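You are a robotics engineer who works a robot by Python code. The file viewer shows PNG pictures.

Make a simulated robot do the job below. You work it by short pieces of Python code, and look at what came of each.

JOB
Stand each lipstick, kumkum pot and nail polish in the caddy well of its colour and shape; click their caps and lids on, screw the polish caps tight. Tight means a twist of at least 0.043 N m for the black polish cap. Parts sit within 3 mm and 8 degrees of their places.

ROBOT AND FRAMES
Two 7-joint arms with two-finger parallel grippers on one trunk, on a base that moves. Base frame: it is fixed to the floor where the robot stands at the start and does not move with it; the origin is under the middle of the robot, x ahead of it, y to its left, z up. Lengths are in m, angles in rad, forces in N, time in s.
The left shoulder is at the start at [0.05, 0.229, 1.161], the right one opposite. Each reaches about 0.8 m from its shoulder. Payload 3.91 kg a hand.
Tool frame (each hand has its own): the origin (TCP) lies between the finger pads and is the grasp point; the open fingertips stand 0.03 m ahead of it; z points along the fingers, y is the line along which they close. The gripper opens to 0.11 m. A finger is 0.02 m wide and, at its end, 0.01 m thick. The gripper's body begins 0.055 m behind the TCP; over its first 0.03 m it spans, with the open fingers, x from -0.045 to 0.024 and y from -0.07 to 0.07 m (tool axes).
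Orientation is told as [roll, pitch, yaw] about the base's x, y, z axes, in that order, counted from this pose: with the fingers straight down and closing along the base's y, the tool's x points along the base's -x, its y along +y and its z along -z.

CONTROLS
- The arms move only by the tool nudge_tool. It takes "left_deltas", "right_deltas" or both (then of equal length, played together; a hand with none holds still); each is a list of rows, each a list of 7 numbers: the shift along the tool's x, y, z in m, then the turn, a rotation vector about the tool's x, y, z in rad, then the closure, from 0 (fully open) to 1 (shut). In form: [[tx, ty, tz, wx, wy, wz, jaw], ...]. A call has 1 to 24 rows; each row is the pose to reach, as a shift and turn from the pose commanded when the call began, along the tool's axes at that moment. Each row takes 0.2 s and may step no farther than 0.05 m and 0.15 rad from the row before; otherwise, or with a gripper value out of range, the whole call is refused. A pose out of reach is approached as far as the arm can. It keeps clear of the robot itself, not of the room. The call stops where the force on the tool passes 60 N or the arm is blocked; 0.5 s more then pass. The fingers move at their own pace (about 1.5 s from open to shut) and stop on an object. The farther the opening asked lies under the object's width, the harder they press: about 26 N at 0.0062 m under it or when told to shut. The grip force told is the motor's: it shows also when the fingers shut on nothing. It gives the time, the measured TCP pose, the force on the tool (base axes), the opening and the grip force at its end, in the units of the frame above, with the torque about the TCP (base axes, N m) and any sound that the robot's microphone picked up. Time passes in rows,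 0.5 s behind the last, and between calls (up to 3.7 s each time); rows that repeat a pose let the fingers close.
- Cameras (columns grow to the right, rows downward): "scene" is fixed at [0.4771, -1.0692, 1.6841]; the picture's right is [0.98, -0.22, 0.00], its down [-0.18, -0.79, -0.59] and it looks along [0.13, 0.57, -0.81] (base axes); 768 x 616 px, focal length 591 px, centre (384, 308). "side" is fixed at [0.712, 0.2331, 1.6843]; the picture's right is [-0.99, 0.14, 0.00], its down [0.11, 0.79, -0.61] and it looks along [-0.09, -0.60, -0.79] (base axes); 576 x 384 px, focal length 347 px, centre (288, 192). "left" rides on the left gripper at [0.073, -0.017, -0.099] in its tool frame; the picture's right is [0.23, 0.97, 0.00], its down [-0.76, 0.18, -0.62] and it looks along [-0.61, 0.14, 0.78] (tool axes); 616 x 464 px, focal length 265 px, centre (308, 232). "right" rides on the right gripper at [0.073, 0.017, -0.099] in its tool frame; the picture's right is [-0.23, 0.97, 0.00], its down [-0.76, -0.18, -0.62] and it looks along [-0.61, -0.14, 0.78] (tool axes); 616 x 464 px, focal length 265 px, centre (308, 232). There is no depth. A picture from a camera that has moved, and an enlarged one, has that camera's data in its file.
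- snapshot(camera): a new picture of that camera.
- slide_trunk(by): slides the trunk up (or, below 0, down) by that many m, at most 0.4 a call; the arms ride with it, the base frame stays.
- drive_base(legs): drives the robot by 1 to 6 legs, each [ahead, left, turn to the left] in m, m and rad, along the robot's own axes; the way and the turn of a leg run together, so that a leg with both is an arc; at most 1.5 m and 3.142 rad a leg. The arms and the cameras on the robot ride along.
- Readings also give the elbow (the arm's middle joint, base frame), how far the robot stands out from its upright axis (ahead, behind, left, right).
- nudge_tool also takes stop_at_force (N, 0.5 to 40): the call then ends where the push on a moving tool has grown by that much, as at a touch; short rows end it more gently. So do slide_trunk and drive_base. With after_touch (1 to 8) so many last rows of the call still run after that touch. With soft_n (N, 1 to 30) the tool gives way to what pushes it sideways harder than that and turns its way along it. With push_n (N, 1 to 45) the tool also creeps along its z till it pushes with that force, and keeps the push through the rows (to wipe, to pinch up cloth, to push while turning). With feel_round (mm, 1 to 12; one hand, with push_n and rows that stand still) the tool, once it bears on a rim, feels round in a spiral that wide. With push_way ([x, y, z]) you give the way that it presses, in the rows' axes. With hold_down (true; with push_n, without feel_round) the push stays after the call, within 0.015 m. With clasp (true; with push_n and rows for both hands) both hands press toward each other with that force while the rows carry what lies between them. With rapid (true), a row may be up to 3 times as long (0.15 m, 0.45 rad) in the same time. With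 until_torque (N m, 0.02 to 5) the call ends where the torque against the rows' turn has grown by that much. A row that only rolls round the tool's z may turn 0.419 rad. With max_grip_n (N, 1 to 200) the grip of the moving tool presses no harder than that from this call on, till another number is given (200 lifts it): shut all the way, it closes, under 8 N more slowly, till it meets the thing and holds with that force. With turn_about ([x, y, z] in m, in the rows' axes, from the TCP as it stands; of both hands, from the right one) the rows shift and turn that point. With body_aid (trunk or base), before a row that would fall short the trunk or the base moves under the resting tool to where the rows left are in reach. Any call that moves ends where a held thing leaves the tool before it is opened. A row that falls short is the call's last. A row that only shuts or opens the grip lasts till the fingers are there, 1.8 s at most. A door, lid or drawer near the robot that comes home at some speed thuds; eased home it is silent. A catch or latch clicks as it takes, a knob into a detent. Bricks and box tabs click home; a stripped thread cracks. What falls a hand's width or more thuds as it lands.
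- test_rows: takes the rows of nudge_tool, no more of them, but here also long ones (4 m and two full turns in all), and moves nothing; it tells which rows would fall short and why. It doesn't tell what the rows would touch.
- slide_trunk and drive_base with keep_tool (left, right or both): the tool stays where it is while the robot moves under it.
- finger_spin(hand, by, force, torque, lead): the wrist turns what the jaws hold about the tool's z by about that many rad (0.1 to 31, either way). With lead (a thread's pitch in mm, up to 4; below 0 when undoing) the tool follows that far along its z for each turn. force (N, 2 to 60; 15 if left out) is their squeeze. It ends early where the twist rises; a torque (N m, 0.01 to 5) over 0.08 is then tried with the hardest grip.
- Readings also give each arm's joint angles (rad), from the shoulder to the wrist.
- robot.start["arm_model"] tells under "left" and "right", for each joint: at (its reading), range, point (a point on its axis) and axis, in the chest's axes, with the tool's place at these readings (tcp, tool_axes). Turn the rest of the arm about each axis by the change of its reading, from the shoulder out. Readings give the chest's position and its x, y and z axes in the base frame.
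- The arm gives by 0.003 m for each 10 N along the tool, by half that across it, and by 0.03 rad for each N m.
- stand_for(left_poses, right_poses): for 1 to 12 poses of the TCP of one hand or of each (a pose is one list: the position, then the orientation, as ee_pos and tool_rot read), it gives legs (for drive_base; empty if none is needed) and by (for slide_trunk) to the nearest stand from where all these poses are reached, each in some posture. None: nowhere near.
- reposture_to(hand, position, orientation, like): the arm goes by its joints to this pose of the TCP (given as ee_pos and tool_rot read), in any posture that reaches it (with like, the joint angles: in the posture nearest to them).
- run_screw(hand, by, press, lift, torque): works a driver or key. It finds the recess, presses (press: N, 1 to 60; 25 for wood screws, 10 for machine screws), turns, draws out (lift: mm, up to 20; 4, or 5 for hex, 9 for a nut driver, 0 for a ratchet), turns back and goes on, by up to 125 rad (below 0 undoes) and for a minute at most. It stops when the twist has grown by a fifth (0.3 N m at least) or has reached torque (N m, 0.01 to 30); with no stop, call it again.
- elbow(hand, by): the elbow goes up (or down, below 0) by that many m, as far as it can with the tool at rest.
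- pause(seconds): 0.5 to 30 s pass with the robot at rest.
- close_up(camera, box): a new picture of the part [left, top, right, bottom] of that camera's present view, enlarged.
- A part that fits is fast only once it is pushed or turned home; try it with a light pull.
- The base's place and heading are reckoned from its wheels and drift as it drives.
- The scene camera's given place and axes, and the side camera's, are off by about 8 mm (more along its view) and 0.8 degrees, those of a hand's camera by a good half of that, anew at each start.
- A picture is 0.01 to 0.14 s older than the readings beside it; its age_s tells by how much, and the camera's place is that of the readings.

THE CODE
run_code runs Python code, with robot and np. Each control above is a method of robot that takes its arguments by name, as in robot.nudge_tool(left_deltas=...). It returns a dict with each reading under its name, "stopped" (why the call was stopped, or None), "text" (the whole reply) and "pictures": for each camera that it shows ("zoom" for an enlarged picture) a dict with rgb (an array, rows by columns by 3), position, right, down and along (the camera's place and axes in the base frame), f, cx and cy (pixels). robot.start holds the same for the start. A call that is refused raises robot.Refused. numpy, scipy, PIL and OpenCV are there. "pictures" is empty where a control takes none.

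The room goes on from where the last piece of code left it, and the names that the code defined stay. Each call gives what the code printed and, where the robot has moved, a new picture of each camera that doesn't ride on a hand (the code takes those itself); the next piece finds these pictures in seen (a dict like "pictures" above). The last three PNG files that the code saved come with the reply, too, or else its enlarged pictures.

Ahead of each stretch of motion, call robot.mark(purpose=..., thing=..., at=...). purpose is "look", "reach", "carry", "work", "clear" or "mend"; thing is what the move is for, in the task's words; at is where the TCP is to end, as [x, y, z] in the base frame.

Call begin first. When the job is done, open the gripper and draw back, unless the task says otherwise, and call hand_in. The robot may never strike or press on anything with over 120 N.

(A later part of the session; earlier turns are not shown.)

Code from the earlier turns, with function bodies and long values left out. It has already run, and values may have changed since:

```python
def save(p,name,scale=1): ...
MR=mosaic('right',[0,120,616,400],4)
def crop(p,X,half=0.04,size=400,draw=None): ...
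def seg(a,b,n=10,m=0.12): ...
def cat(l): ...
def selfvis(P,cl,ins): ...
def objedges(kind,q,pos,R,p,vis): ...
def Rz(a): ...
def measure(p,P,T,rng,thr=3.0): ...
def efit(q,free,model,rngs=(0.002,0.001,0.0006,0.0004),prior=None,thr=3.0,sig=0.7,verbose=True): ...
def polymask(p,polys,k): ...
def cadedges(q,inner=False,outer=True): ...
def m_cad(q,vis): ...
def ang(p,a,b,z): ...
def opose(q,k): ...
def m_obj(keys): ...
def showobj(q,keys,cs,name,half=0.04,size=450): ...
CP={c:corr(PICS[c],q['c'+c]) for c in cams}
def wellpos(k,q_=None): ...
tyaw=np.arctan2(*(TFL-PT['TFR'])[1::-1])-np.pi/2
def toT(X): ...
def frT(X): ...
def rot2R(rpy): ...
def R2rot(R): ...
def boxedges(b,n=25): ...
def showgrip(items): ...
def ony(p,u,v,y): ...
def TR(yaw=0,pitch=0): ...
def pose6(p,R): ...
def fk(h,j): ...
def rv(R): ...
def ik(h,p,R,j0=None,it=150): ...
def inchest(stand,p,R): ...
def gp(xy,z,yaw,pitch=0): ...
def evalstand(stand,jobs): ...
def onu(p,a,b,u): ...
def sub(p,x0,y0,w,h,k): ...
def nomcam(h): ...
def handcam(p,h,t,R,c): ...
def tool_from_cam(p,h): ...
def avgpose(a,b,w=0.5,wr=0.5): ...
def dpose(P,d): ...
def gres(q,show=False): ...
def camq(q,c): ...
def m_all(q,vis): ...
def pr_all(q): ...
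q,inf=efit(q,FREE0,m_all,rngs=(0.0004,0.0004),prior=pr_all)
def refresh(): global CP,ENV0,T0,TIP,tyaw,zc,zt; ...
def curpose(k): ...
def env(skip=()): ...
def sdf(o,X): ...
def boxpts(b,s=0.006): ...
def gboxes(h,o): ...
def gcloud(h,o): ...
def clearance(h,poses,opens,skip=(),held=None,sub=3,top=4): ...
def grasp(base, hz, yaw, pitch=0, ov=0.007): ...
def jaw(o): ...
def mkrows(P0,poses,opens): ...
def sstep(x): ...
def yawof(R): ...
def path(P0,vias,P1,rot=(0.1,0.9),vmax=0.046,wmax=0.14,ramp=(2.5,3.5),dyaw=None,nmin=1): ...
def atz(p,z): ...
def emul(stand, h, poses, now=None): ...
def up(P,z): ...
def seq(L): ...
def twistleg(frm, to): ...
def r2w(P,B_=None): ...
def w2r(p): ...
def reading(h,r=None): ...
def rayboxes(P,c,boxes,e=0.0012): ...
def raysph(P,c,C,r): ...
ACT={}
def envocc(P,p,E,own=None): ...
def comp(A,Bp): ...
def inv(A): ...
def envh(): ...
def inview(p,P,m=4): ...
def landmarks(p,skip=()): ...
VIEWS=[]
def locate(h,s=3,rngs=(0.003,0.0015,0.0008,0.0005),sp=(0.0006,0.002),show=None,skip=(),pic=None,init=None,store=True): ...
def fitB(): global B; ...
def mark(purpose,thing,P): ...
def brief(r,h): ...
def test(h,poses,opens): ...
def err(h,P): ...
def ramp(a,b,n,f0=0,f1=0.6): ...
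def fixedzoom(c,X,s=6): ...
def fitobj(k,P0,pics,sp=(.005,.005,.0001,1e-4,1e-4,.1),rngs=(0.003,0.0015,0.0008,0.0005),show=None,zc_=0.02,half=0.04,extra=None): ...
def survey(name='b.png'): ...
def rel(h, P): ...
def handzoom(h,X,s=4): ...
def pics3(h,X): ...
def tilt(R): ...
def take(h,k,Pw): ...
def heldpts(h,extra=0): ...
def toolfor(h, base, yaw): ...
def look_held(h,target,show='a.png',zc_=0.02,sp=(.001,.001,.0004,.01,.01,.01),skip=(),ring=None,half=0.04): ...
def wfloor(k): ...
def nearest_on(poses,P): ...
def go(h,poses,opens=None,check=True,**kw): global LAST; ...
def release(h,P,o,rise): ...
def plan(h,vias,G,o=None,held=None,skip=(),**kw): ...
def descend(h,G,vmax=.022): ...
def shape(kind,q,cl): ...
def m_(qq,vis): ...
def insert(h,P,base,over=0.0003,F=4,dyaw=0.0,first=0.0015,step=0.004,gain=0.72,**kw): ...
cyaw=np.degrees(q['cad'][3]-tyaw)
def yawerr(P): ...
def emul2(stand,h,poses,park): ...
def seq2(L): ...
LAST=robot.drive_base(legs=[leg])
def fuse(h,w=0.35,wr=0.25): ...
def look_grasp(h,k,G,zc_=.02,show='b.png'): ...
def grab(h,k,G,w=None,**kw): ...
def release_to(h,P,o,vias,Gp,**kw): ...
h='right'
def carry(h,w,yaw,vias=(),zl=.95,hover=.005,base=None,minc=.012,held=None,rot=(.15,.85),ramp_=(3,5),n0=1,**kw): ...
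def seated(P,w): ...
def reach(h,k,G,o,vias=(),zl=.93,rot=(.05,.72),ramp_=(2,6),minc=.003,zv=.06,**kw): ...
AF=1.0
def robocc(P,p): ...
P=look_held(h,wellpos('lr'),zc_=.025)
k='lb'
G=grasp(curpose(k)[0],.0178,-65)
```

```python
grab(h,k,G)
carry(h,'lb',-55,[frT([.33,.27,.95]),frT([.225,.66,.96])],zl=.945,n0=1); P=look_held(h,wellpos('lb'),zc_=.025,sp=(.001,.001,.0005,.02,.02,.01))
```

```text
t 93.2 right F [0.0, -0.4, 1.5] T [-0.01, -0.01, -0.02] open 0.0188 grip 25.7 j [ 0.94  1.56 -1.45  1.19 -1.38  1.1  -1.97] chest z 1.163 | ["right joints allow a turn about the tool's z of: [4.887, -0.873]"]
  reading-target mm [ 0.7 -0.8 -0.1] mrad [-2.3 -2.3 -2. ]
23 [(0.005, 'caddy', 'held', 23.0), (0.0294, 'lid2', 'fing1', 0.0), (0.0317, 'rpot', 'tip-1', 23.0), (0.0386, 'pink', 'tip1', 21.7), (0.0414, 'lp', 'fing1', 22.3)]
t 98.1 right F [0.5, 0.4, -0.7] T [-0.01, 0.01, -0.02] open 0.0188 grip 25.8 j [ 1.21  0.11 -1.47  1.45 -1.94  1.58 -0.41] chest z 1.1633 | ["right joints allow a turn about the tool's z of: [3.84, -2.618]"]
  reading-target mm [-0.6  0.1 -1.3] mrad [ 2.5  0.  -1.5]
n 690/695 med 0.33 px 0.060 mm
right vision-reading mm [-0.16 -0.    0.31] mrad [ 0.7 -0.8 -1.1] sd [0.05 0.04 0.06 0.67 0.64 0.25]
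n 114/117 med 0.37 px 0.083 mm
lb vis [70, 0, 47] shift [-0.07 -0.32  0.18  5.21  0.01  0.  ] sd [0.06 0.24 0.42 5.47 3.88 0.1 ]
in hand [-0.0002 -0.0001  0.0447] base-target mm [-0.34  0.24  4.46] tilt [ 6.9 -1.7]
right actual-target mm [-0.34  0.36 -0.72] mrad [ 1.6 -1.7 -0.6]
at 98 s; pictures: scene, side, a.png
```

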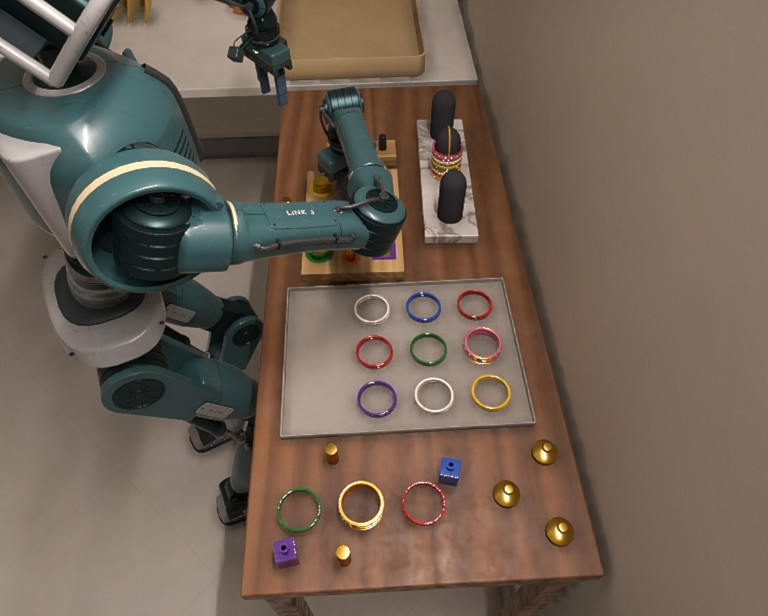

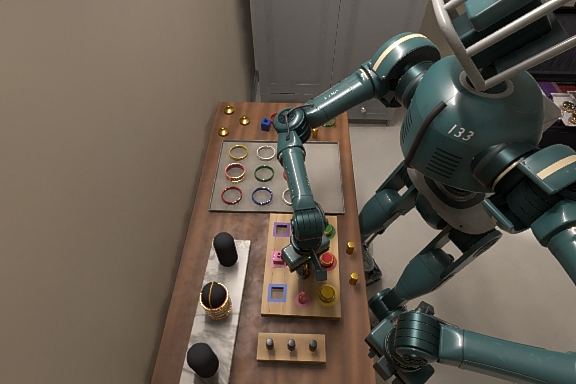

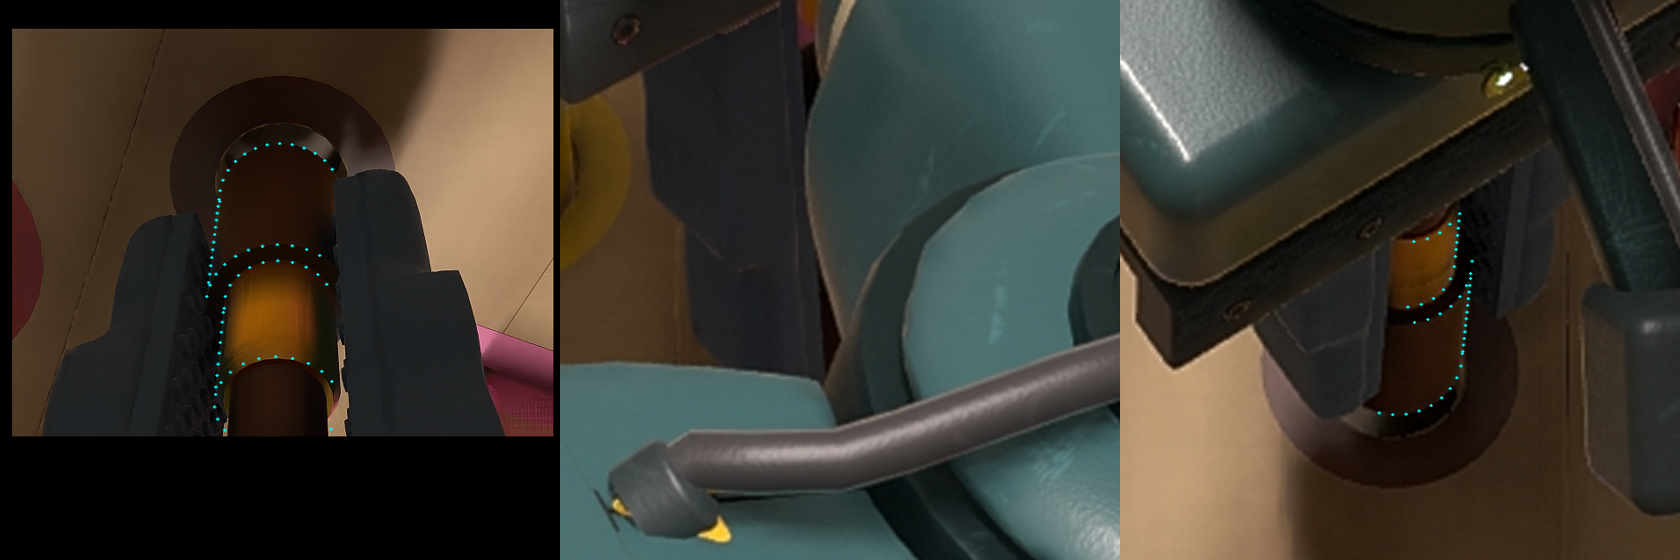

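```python
r=insert(h,P,wfloor('lb'),over=0.0004); P=look_held(h,wellpos('lb'),zc_=.025)
```

```text
t 99.8 right F [-0.3, -0.1, -0.2] T [-0.02, 0.0, -0.02] open 0.0188 grip 25.7 j [ 1.18  0.11 -1.49  1.42 -1.96  1.54 -0.42] chest z 1.1633 | ["right joints allow a turn about the tool's z of: [3.84, -2.618]"]
  reading-target mm [-0.2 -0.4 -0.3] mrad [ 2.5  0.  -1.5]
n 573/574 med 0.40 px 0.066 mm
right vision-reading mm [-0.85 -0.09 -0.21] mrad [-0.  -0.8 -0.8] sd [0.04 0.03 0.06 0.71 0.61 0.27]
n 70/74 med 0.43 px 0.098 mm
lb vis [45, 0, 29] shift [-0.01  0.16  0.09  6.14  0.11  0.  ] sd [0.12 0.26 0.36 8.23 6.71 0.1 ]
in hand [ 0.0001 -0.      0.0446] base-target mm [ -0.34  -0.29 -14.26] tilt [13.4 -0.1]
right actual-target mm [-0.51 -0.33  0.23] mrad [ 2.  -0.3 -1.2]
at 100 s; pictures: scene, side, a.png
```

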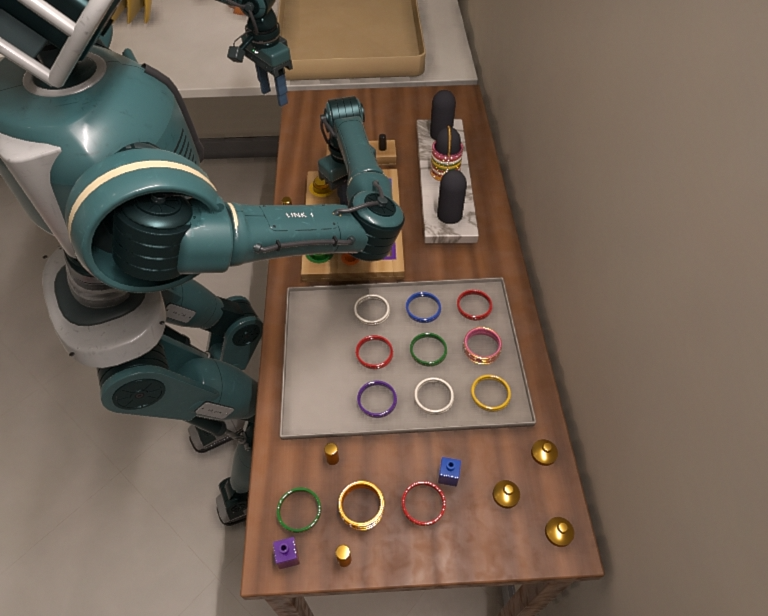

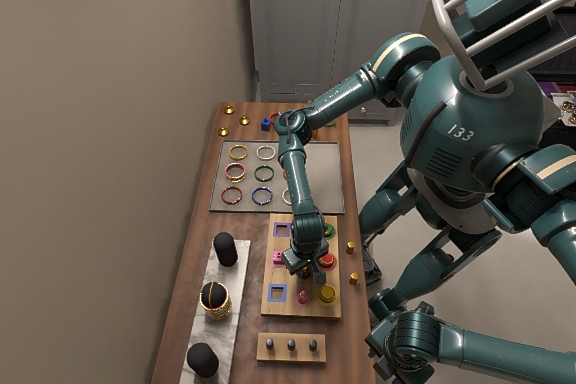

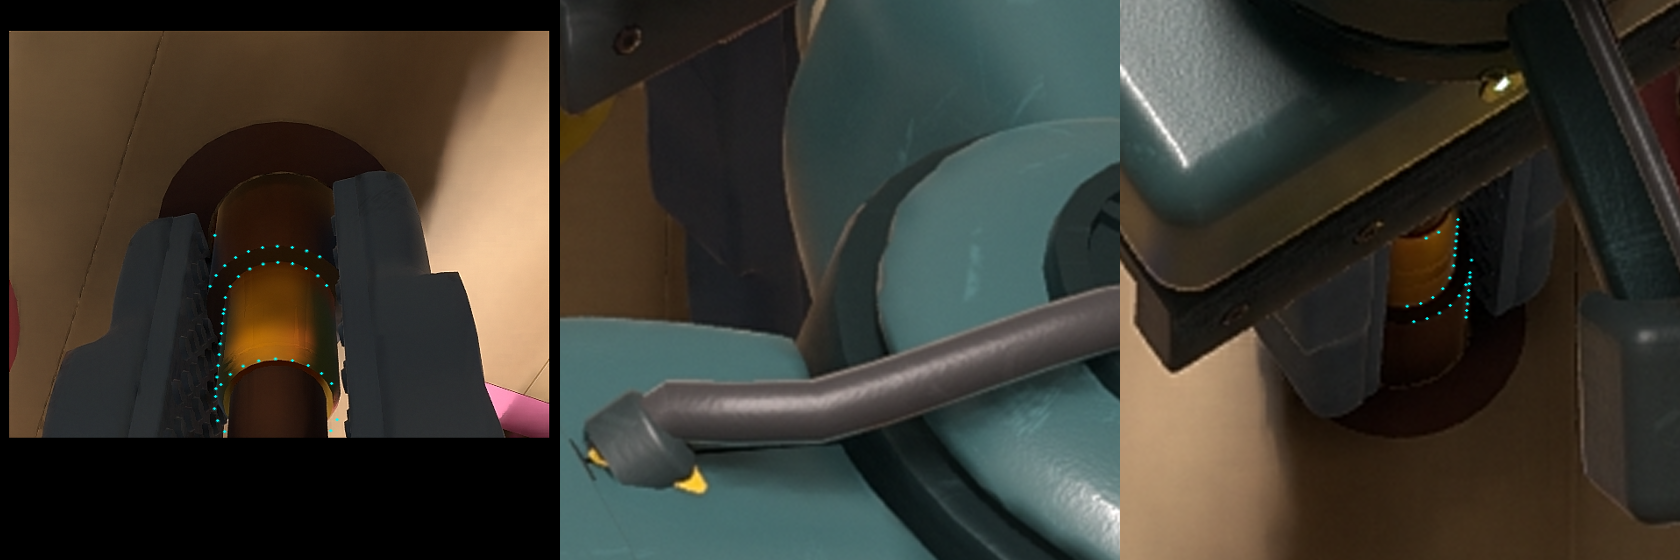

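```python
release(h,seated(P,'lb'),.036,.065)
k='blue'; yw=np.degrees(q[k][2]-tyaw); G=grasp(curpose(k)[0],.0195,yw); RB=np.array([.001,.0012,0])
reach(h,k,(G[0]-RB,G[1]),.048,[frT([.22,.63,.945]),frT([.30,.28,.935])],zl=.915,zv=.05,ramp_=(2,5)); Pn=look_grasp(h,k,G,.022)
```

```text
t 101.7 right F [0.1, 0.5, 0.1] T [0.0, -0.02, 0.05] open 0.0359 grip 0.1 j [ 1.28  0.12 -1.42  1.5  -1.87  1.66 -0.39] chest z 1.1633 | ["right joints allow a turn about the tool's z of: [3.491, -2.618]"]
  reading-target mm [-0.8 -0.7 -1. ] mrad [ 4.3  0.9 -1.5]
19 [(0.0051, 'redb', 'tip-1', 19.0), (0.0075, 'blue', 'tip1', 16.7), (0.0167, 'lb', 'tip-1', 0.0), (0.0195, 'table', 'tip1', 19.0), (0.0409, 'lr', 'tip-1', 1.7)]
t 106.0 right F [0.1, -0.2, 0.9] T [-0.03, 0.02, -0.02] open 0.047 grip 0.1 j [ 0.94  1.66 -1.46  1.69 -1.58  1.05 -2.42] chest z 1.1633 | ["right joints allow a turn about the tool's z of: [5.411, -0.524]"]
  reading-target mm [ 1.1 -1.1 -0.8] mrad [ 0.1  0.4 -4.7]
n 202/207 med 0.41 px 0.077 mm
right vision-reading mm [0.25 1.32 0.18] mrad [-1.3 -0.2  1.4] sd [0.12 0.1  0.2  1.49 1.34 1.04]
right actual-target mm [-0.04 -0.45  0.01] mrad [-1.2 -0.  -2. ]
n 204/211 med 0.46 px 0.085 mm
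blue vis [145, 0, 66] shift [ 0.02  0.    0.01  0.24 -0.28 -4.3 ] sd [0.07 0.06 0.09 0.95 0.95 4.81]
at 106 s; pictures: scene, side, b.png
```

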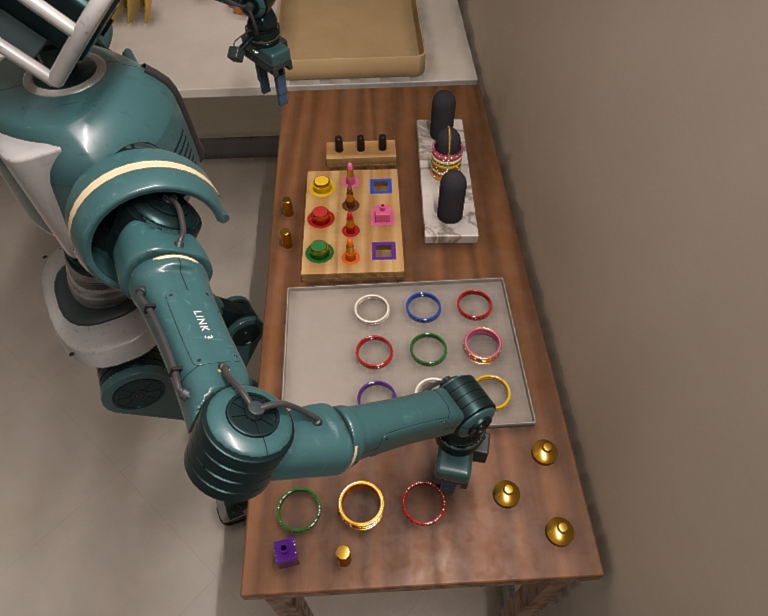

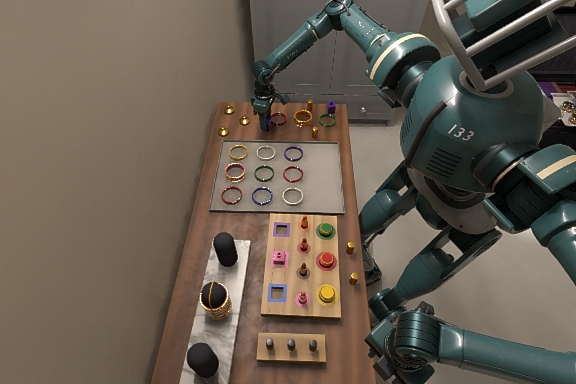

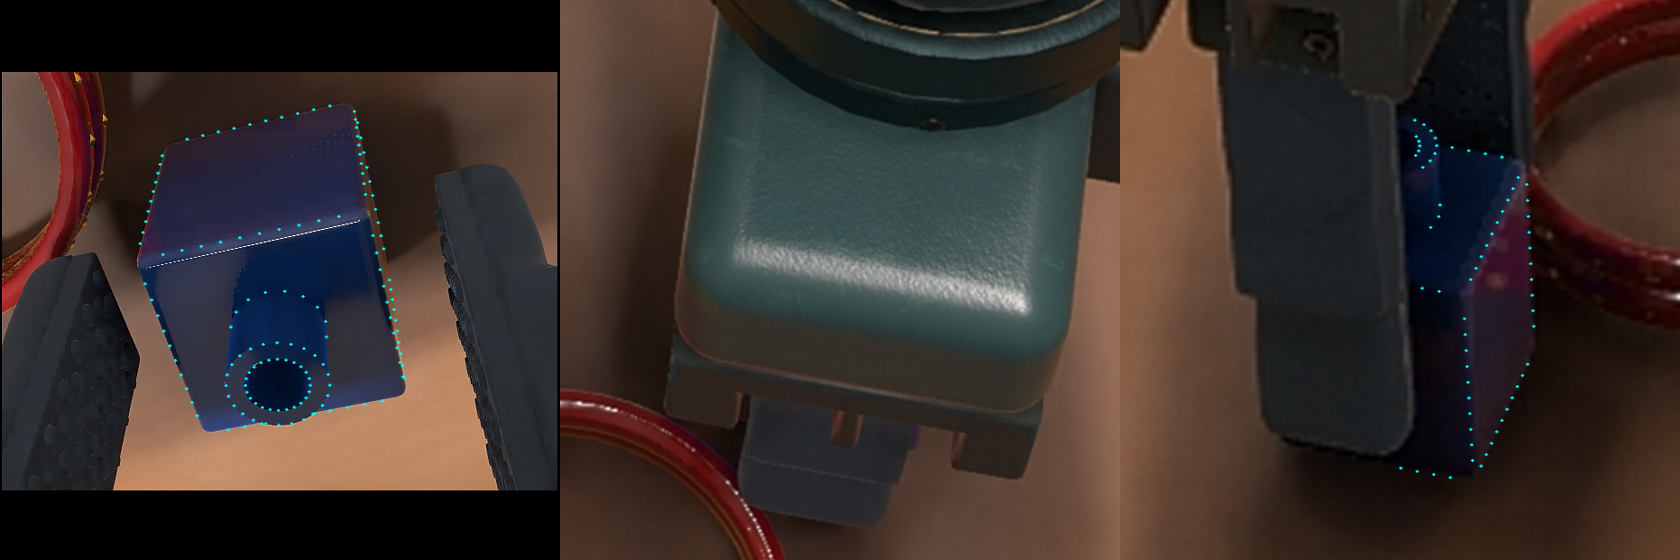

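```python
grab(h,k,G)
carry(h,'blue',cyaw,[frT([.29,.33,.94]),frT([.24,.70,.945])],zl=.93,n0=2); P=look_held(h,wellpos('blue'),zc_=.02,sp=(.001,.001,.0005,.02,.02,.01)); print(yawerr(P))
```

```text
t 106.8 right F [0.5, -0.1, 0.6] T [0.01, 0.01, 0.01] open 0.0294 grip 25.7 j [ 0.94  1.66 -1.46  1.69 -1.58  1.05 -2.42] chest z 1.1633 | ["right joints allow a turn about the tool's z of: [5.411, -0.524]"]
  reading-target mm [ 1.  -1.  -0.9] mrad [ 0.1  0.4 -4.7]
21 [(0.005, 'caddy', 'held', 21.0), (0.0051, 'redb', 'tip-1', 0.0), (0.0404, 'lp', 'held', 21.0), (0.0492, 'lb', 'held', 16.7), (0.0493, 'pink', 'held', 16.0)]
t 111.4 right F [0.5, 0.5, -0.7] T [0.01, 0.02, 0.0] open 0.0294 grip 26.1 j [ 1.29 -0.09 -1.47  0.92 -1.87  1.5  -1.66] chest z 1.1631 | ["right joints allow a turn about the tool's z of: [4.887, -1.222]"]
  reading-target mm [ 2.  -0.6  0.2] mrad [5.5 0.9 0.3]
n 483/510 med 0.65 px 0.109 mm
right vision-reading mm [-1.37 -0.22 -0.17] mrad [ 0.4 -1.7 -0.6] sd [0.05 0.05 0.06 0.54 1.07 0.28]
n 126/136 med 0.55 px 0.088 mm
blue vis [113, 23, 0] shift [ 0.26  0.18  0.06  5.76 -2.88 -3.78] sd [0.12 0.1  0.23 3.92 4.04 6.34]
in hand [-0.0001  0.0004  0.0465] base-target mm [ 0.79 -0.27  5.23] tilt [10.1 -2.9]
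right actual-target mm [ 0.47 -0.76  0.17] mrad [4.3 0.  0.3]
-0.0014863975603522928
at 111 s; pictures: scene, side, a.png
```

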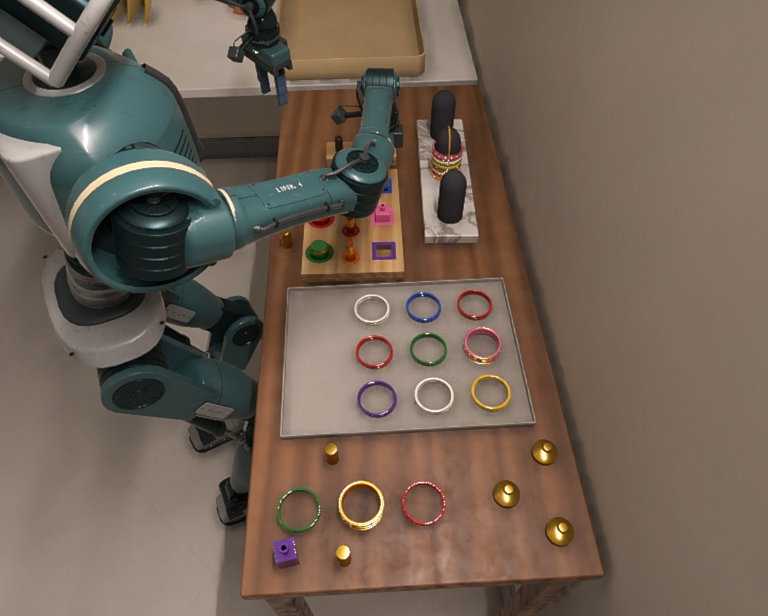

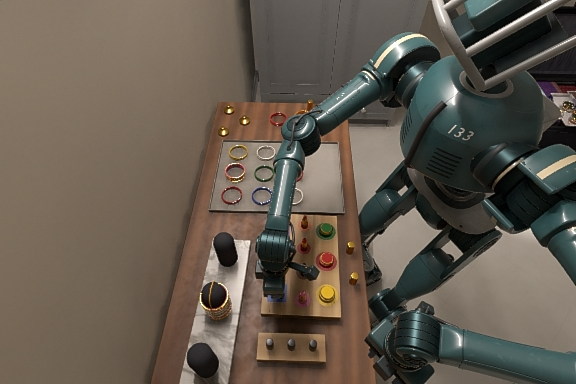

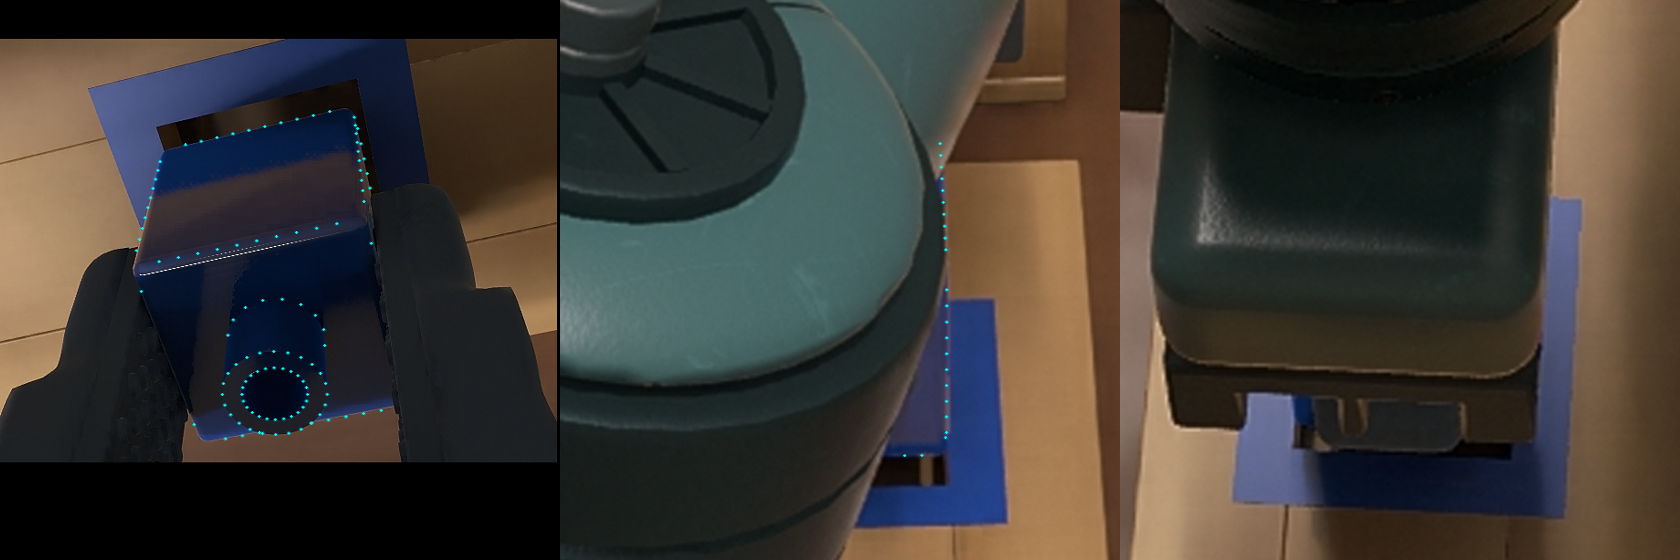

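```python
r=insert(h,P,wfloor('blue'),over=0.0003,gain=.85); P=look_held(h,wellpos('blue'),zc_=.025); print(yawerr(P))
```

```text
t 113.1 right F [0.2, 0.0, 0.2] T [-0.01, -0.02, 0.0] open 0.0294 grip 25.7 j [ 1.26 -0.1  -1.48  0.89 -1.88  1.46 -1.68] chest z 1.1631 | ["right joints allow a turn about the tool's z of: [4.887, -1.222]"]
  reading-target mm [ 1.3 -2.3 -0.7] mrad [5.5 0.9 0.3]
n 394/407 med 0.68 px 0.108 mm
right vision-reading mm [-0.29  1.21  0.53] mrad [-0.4 -1.6  0.3] sd [0.04 0.05 0.06 0.57 1.14 0.34]
n 100/106 med 0.66 px 0.087 mm
blue vis [90, 16, 0] shift [ 0.02 -0.   -0.04  0.7   0.16 -1.43] sd [0.16 0.14 0.24 6.16 6.09 7.17]
in hand [-0.0001  0.0004  0.0465] base-target mm [ -0.21   0.11 -14.65] tilt [10.4 -3.1]
right actual-target mm [ 0.12 -0.61  0.76] mrad [ 4.  -0.3  0.3]
-0.0029211865941543014
at 113 s; pictures: scene, side, a.png
```

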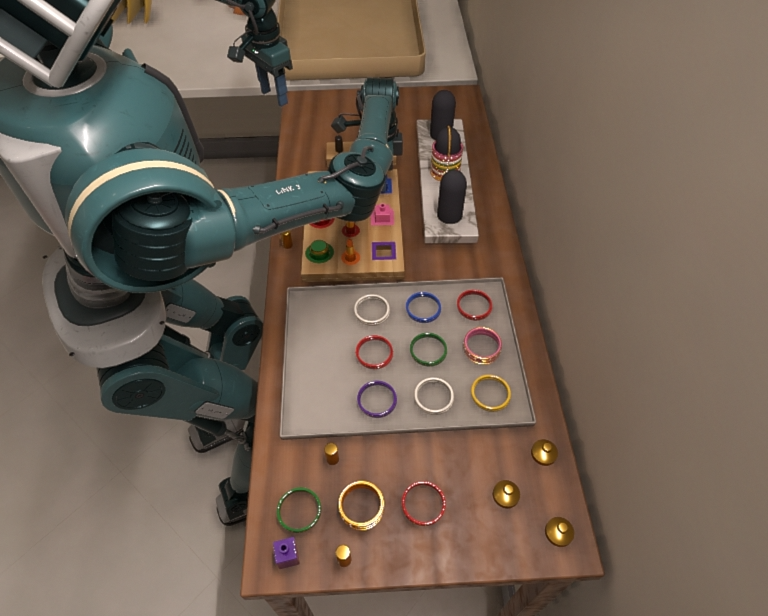

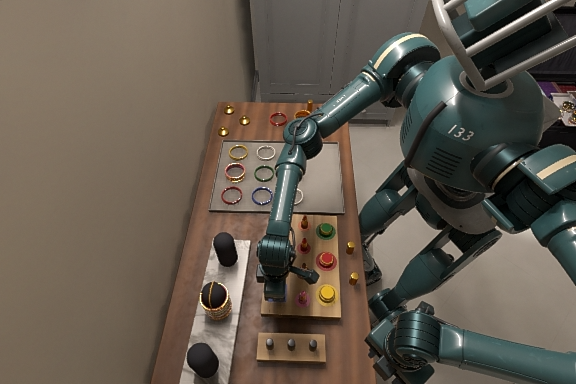

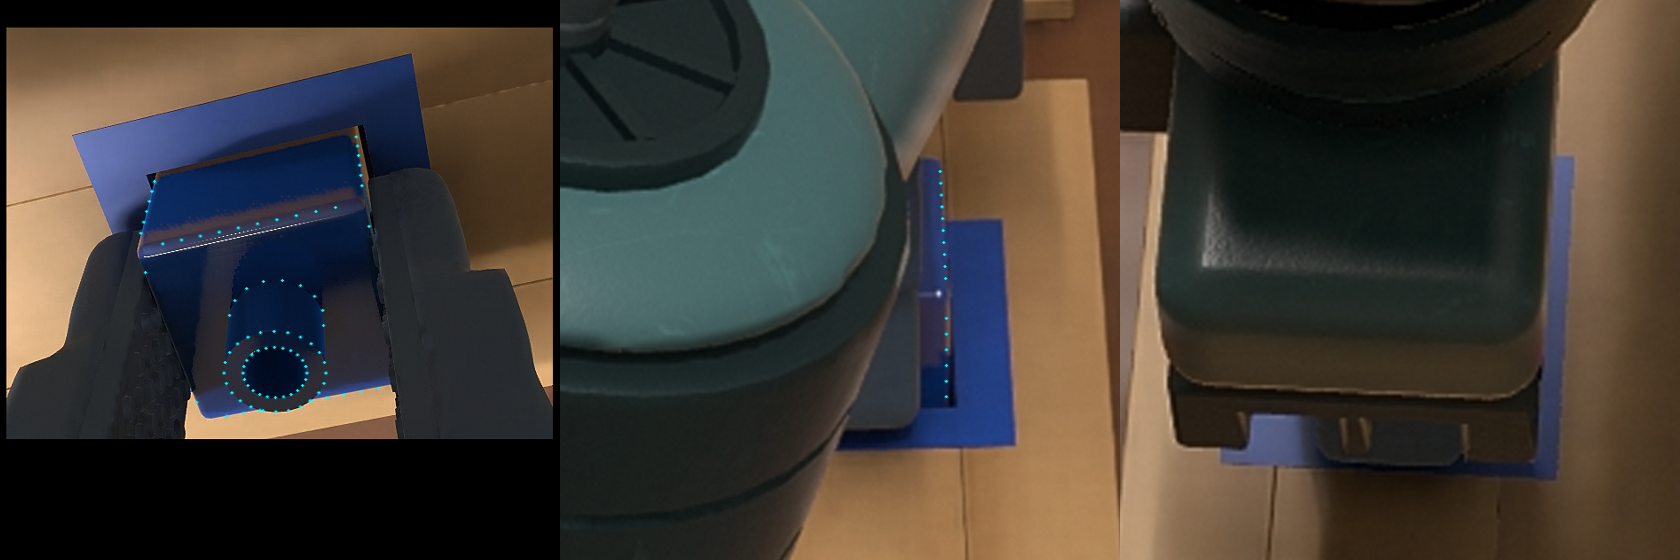

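```python
release(h,seated(P,'blue'),.048,.05)
k='purp'; yw=np.degrees(q[k][2]-tyaw)-90; G=grasp(curpose(k)[0],.0195,yw)
reach(h,k,(G[0]-RB*.7,G[1]),None,[frT([.24,.68,.935]),frT([.25,.33,.93]),frT([.17,.14,.92])],zl=.905,zv=.045,ramp_=(2,4.5),rot=(.15,.85)); Pn=look_grasp(h,k,G,.022)
```

```text
t 115.0 right F [-0.3, 0.5, 1.2] T [0.0, -0.03, 0.0] open 0.0486 grip 0.1 j [ 1.34 -0.08 -1.45  0.97 -1.84  1.55 -1.64] chest z 1.1631 | ["right joints allow a turn about the tool's z of: [4.887, -1.222]"]
  reading-target mm [0.8 0.5 0.9] mrad [5.5 0.9 1.3]
22 [(0.0088, 'purp', 'tip1', 22.0), (0.0161, 'greenb', 'tip1', 22.0), (0.0195, 'table', 'tip1', 22.0), (0.0239, 'blue', 'tip1', 0.0), (0.0303, 'capD', 'fing1', 21.3)]
t 119.9 right F [-0.9, -0.7, 0.0] T [-0.01, -0.02, 0.05] open 0.0486 grip 0.0 j [ 1.02  2.34 -2.02  2.08 -1.61  0.65 -1.65] chest z 1.161 | ["right joints allow a turn about the tool's z of: [4.712, -1.222]"]
  reading-target mm [ 1.3 -1.4  0.5] mrad [2.1 2.4 1.6]
n 214/222 med 0.70 px 0.117 mm
right vision-reading mm [ 0.25  1.42 -0.24] mrad [ 1.2 -0.1  0.9] sd [0.06 0.11 0.15 1.67 1.41 1.18]
right actual-target mm [ 0.48 -0.64  0.2 ] mrad [2.8 2.3 4.1]
n 284/299 med 0.49 px 0.157 mm
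purp vis [145, 21, 133] shift [ 0.07 -0.04  0.02 -0.22 -0.42 -7.41] sd [0.04 0.09 0.09 0.97 0.93 4.07]
at 120 s; pictures: scene, side, b.png
```

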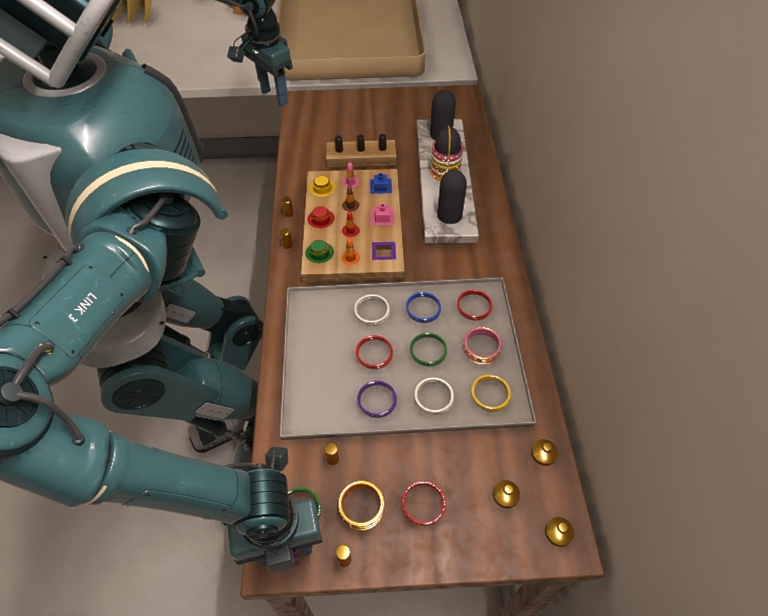

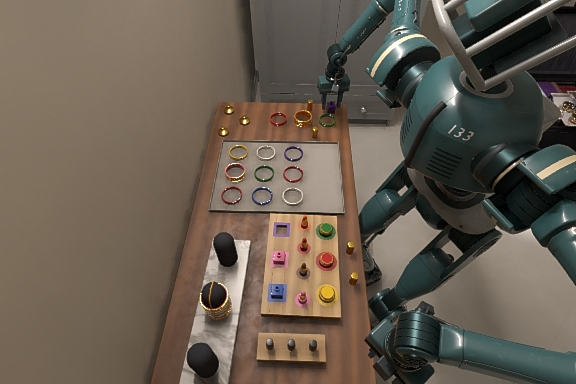

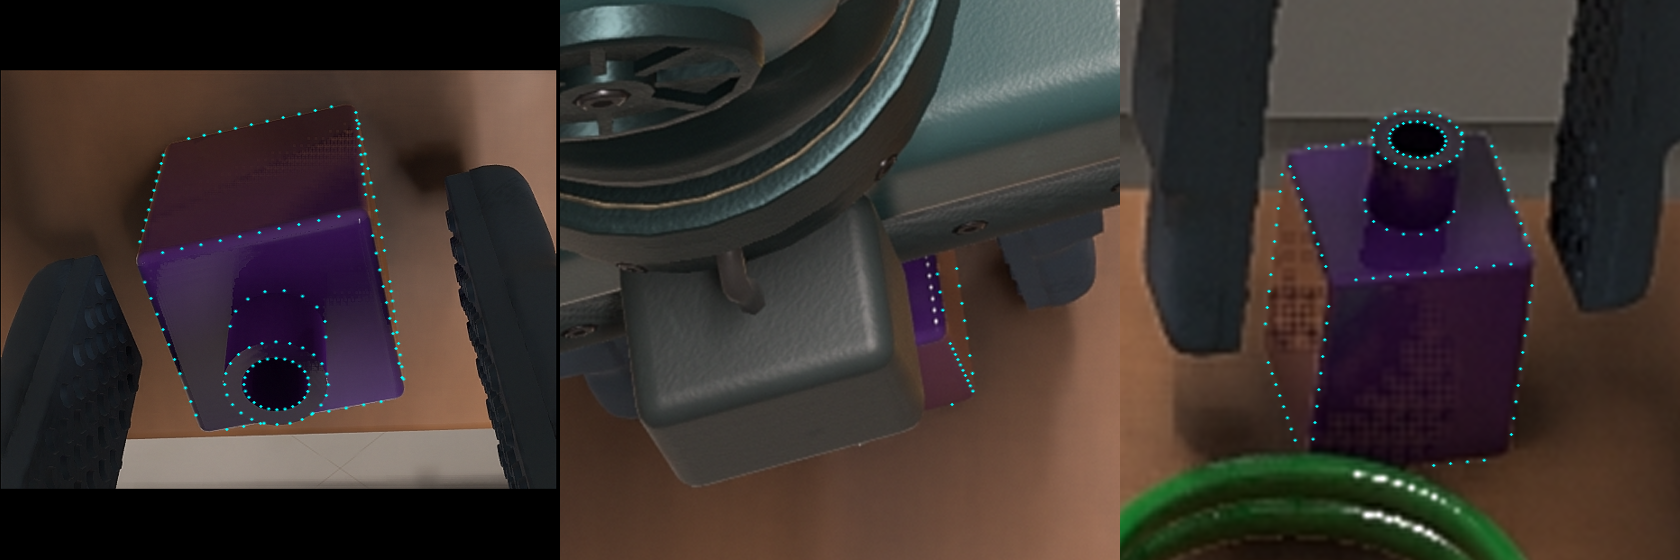

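```python
grab(h,k,G)
carry(h,'pur',cyaw,[frT([.19,.15,.925]),frT([.25,.35,.93])],zl=.92,n0=1,rot=(.2,.85)); P=look_held(h,wellpos('pur'),zc_=.02,sp=(.001,.001,.0005,.02,.02,.01)); print(yawerr(P))
```

```text
t 120.6 right F [0.3, 0.4, 0.2] T [-0.01, -0.01, 0.04] open 0.0292 grip 25.8 j [ 1.02  2.34 -2.02  2.08 -1.61  0.65 -1.66] chest z 1.161 | ["right joints allow a turn about the tool's z of: [4.712, -1.222]"]
  reading-target mm [ 1.3 -1.3  0.4] mrad [3.1 2.5 1.6]
20 [(0.005, 'caddy', 'held', 20.0), (0.0122, 'greenb', 'held', 1.0), (0.0399, 'capD', 'fing1', 0.0), (0.0412, 'lo', 'held', 17.0), (0.051, 'pink', 'fing1', 20.0)]
t 125.0 right F [-0.3, 0.3, -0.1] T [-0.01, 0.0, 0.03] open 0.0291 grip 26.7 j [ 1.05  0.54 -1.27  1.76 -2.    1.66 -1.54] chest z 1.1621 | ["right joints allow a turn about the tool's z of: [4.712, -1.571]"]
  reading-target mm [ 0.7 -0.2 -0.7] mrad [ 4.5  0.7 -2.7]
n 321/333 med 0.83 px 0.126 mm
right vision-reading mm [-1.05  0.14  0.36] mrad [ 0.7 -0.3 -3.8] sd [0.07 0.06 0.1  0.81 1.45 0.5 ]
n 142/151 med 0.71 px 0.115 mm
purp vis [112, 0, 39] shift [ 0.16  0.21 -0.1   5.28  0.18 -0.48] sd [0.14 0.1  0.27 3.99 4.14 6.41]
in hand [0.0004 0.0003 0.0468] base-target mm [-0.39  0.43  4.52] tilt [10.3  0.6]
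right actual-target mm [-0.53 -0.12 -0.38] mrad [ 5.   0.4 -5.1]
-0.009734425926843482
at 125 s; pictures: scene, side, a.png
```

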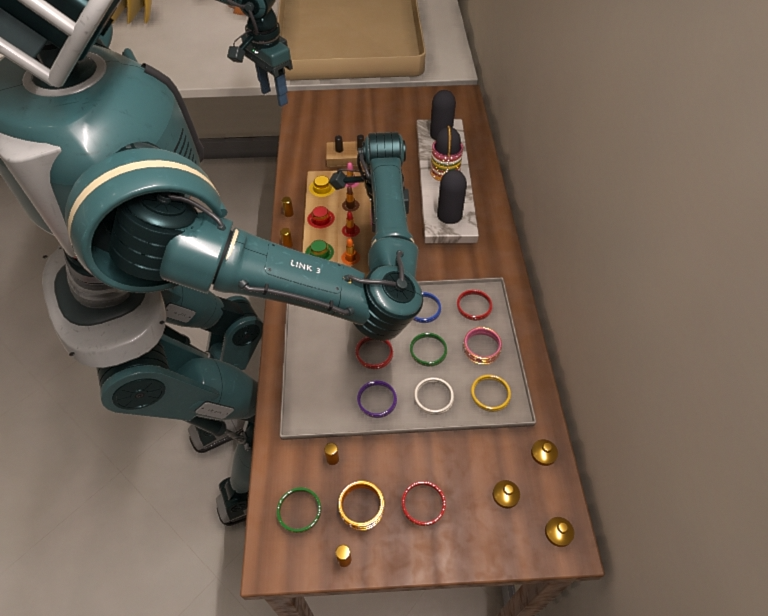

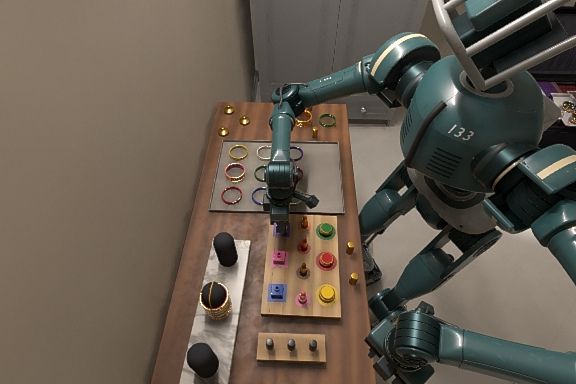

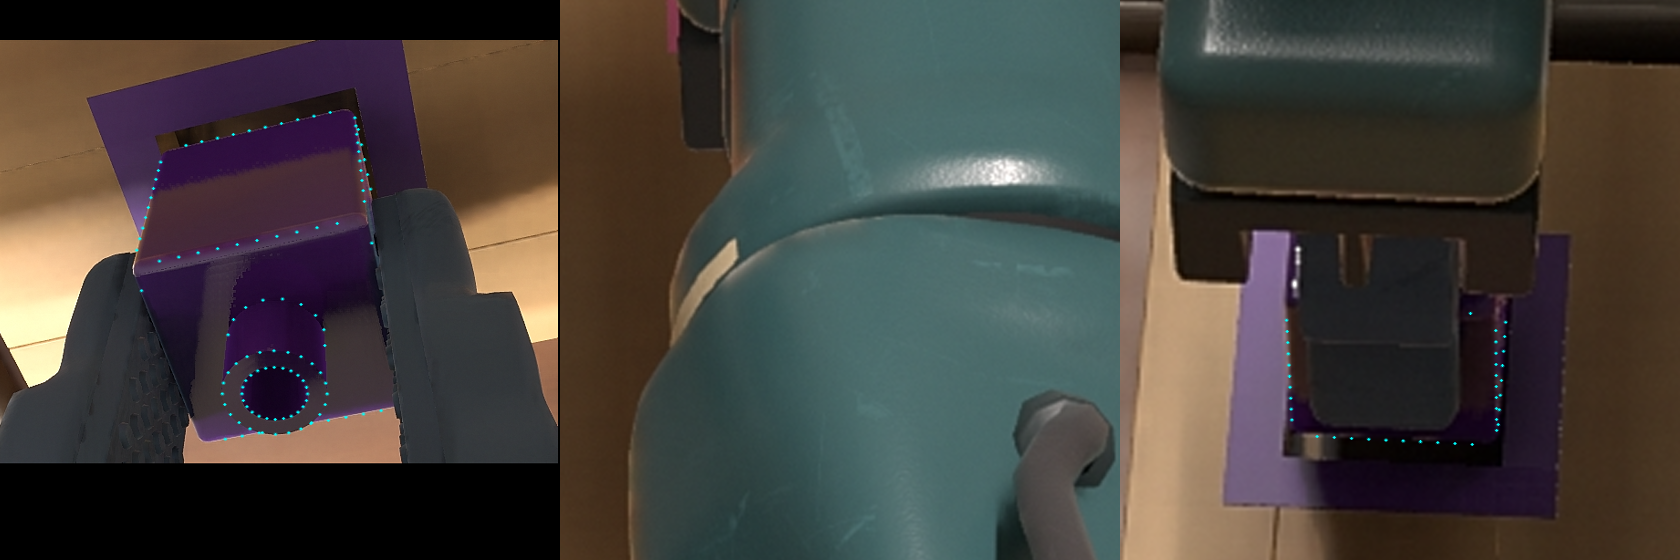

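```python
r=insert(h,P,wfloor('pur'),over=0.0003,gain=.7,dyaw=.006); P=look_held(h,wellpos('pur'),zc_=.025); print(yawerr(P))
# lid profile from the side camera
X=curpose('lid2')[0]; p=CP['D']; d=np.cross(p['position']-X,[0,0,1]); d/=np.linalg.norm(d)
D=np.array([X+d*a+[0,0,z] for a in np.arange(-.02,.0201,.005) for z in np.arange(0,.031,.005)])
save(np.hstack([crop(p,X+[0,0,.015],.025,700,D),crop(MR and CP['R'],curpose('lid1')[0]+[0,0,.015],.04,700),crop(CP['R'],X+[0,0,.015],.04,700)]),'b.png')
```

```text
t 126.8 right F [0.1, 0.3, 0.6] T [0.0, 0.02, -0.03] open 0.0291 grip 25.8 j [ 1.03  0.53 -1.29  1.73 -2.02  1.62 -1.56] chest z 1.1621 | ["right joints allow a turn about the tool's z of: [4.887, -1.396]"]
  reading-target mm [ 1.4 -0.9 -1.5] mrad [ 4.5  0.7 -0.7]
n 296/308 med 0.86 px 0.106 mm
right vision-reading mm [-1.13  0.66  0.59] mrad [-0.7 -0.3 -3. ] sd [0.05 0.06 0.13 1.51 1.51 0.57]
n 95/102 med 0.71 px 0.087 mm
purp vis [89, 0, 13] shift [ 0.04 -0.11 -0.04 -0.21  0.83 -3.88] sd [0.18 0.14 0.26 6.25 6.19 7.59]
in hand [0.0004 0.0002 0.0469] base-target mm [  0.13  -0.5  -15.09] tilt [8.6 1.4]
right actual-target mm [-0.3  -0.56 -0.23] mrad [ 3.6  0.3 -3.8]
-0.006330668450889032
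at 127 s; pictures: scene, side, a.png
```

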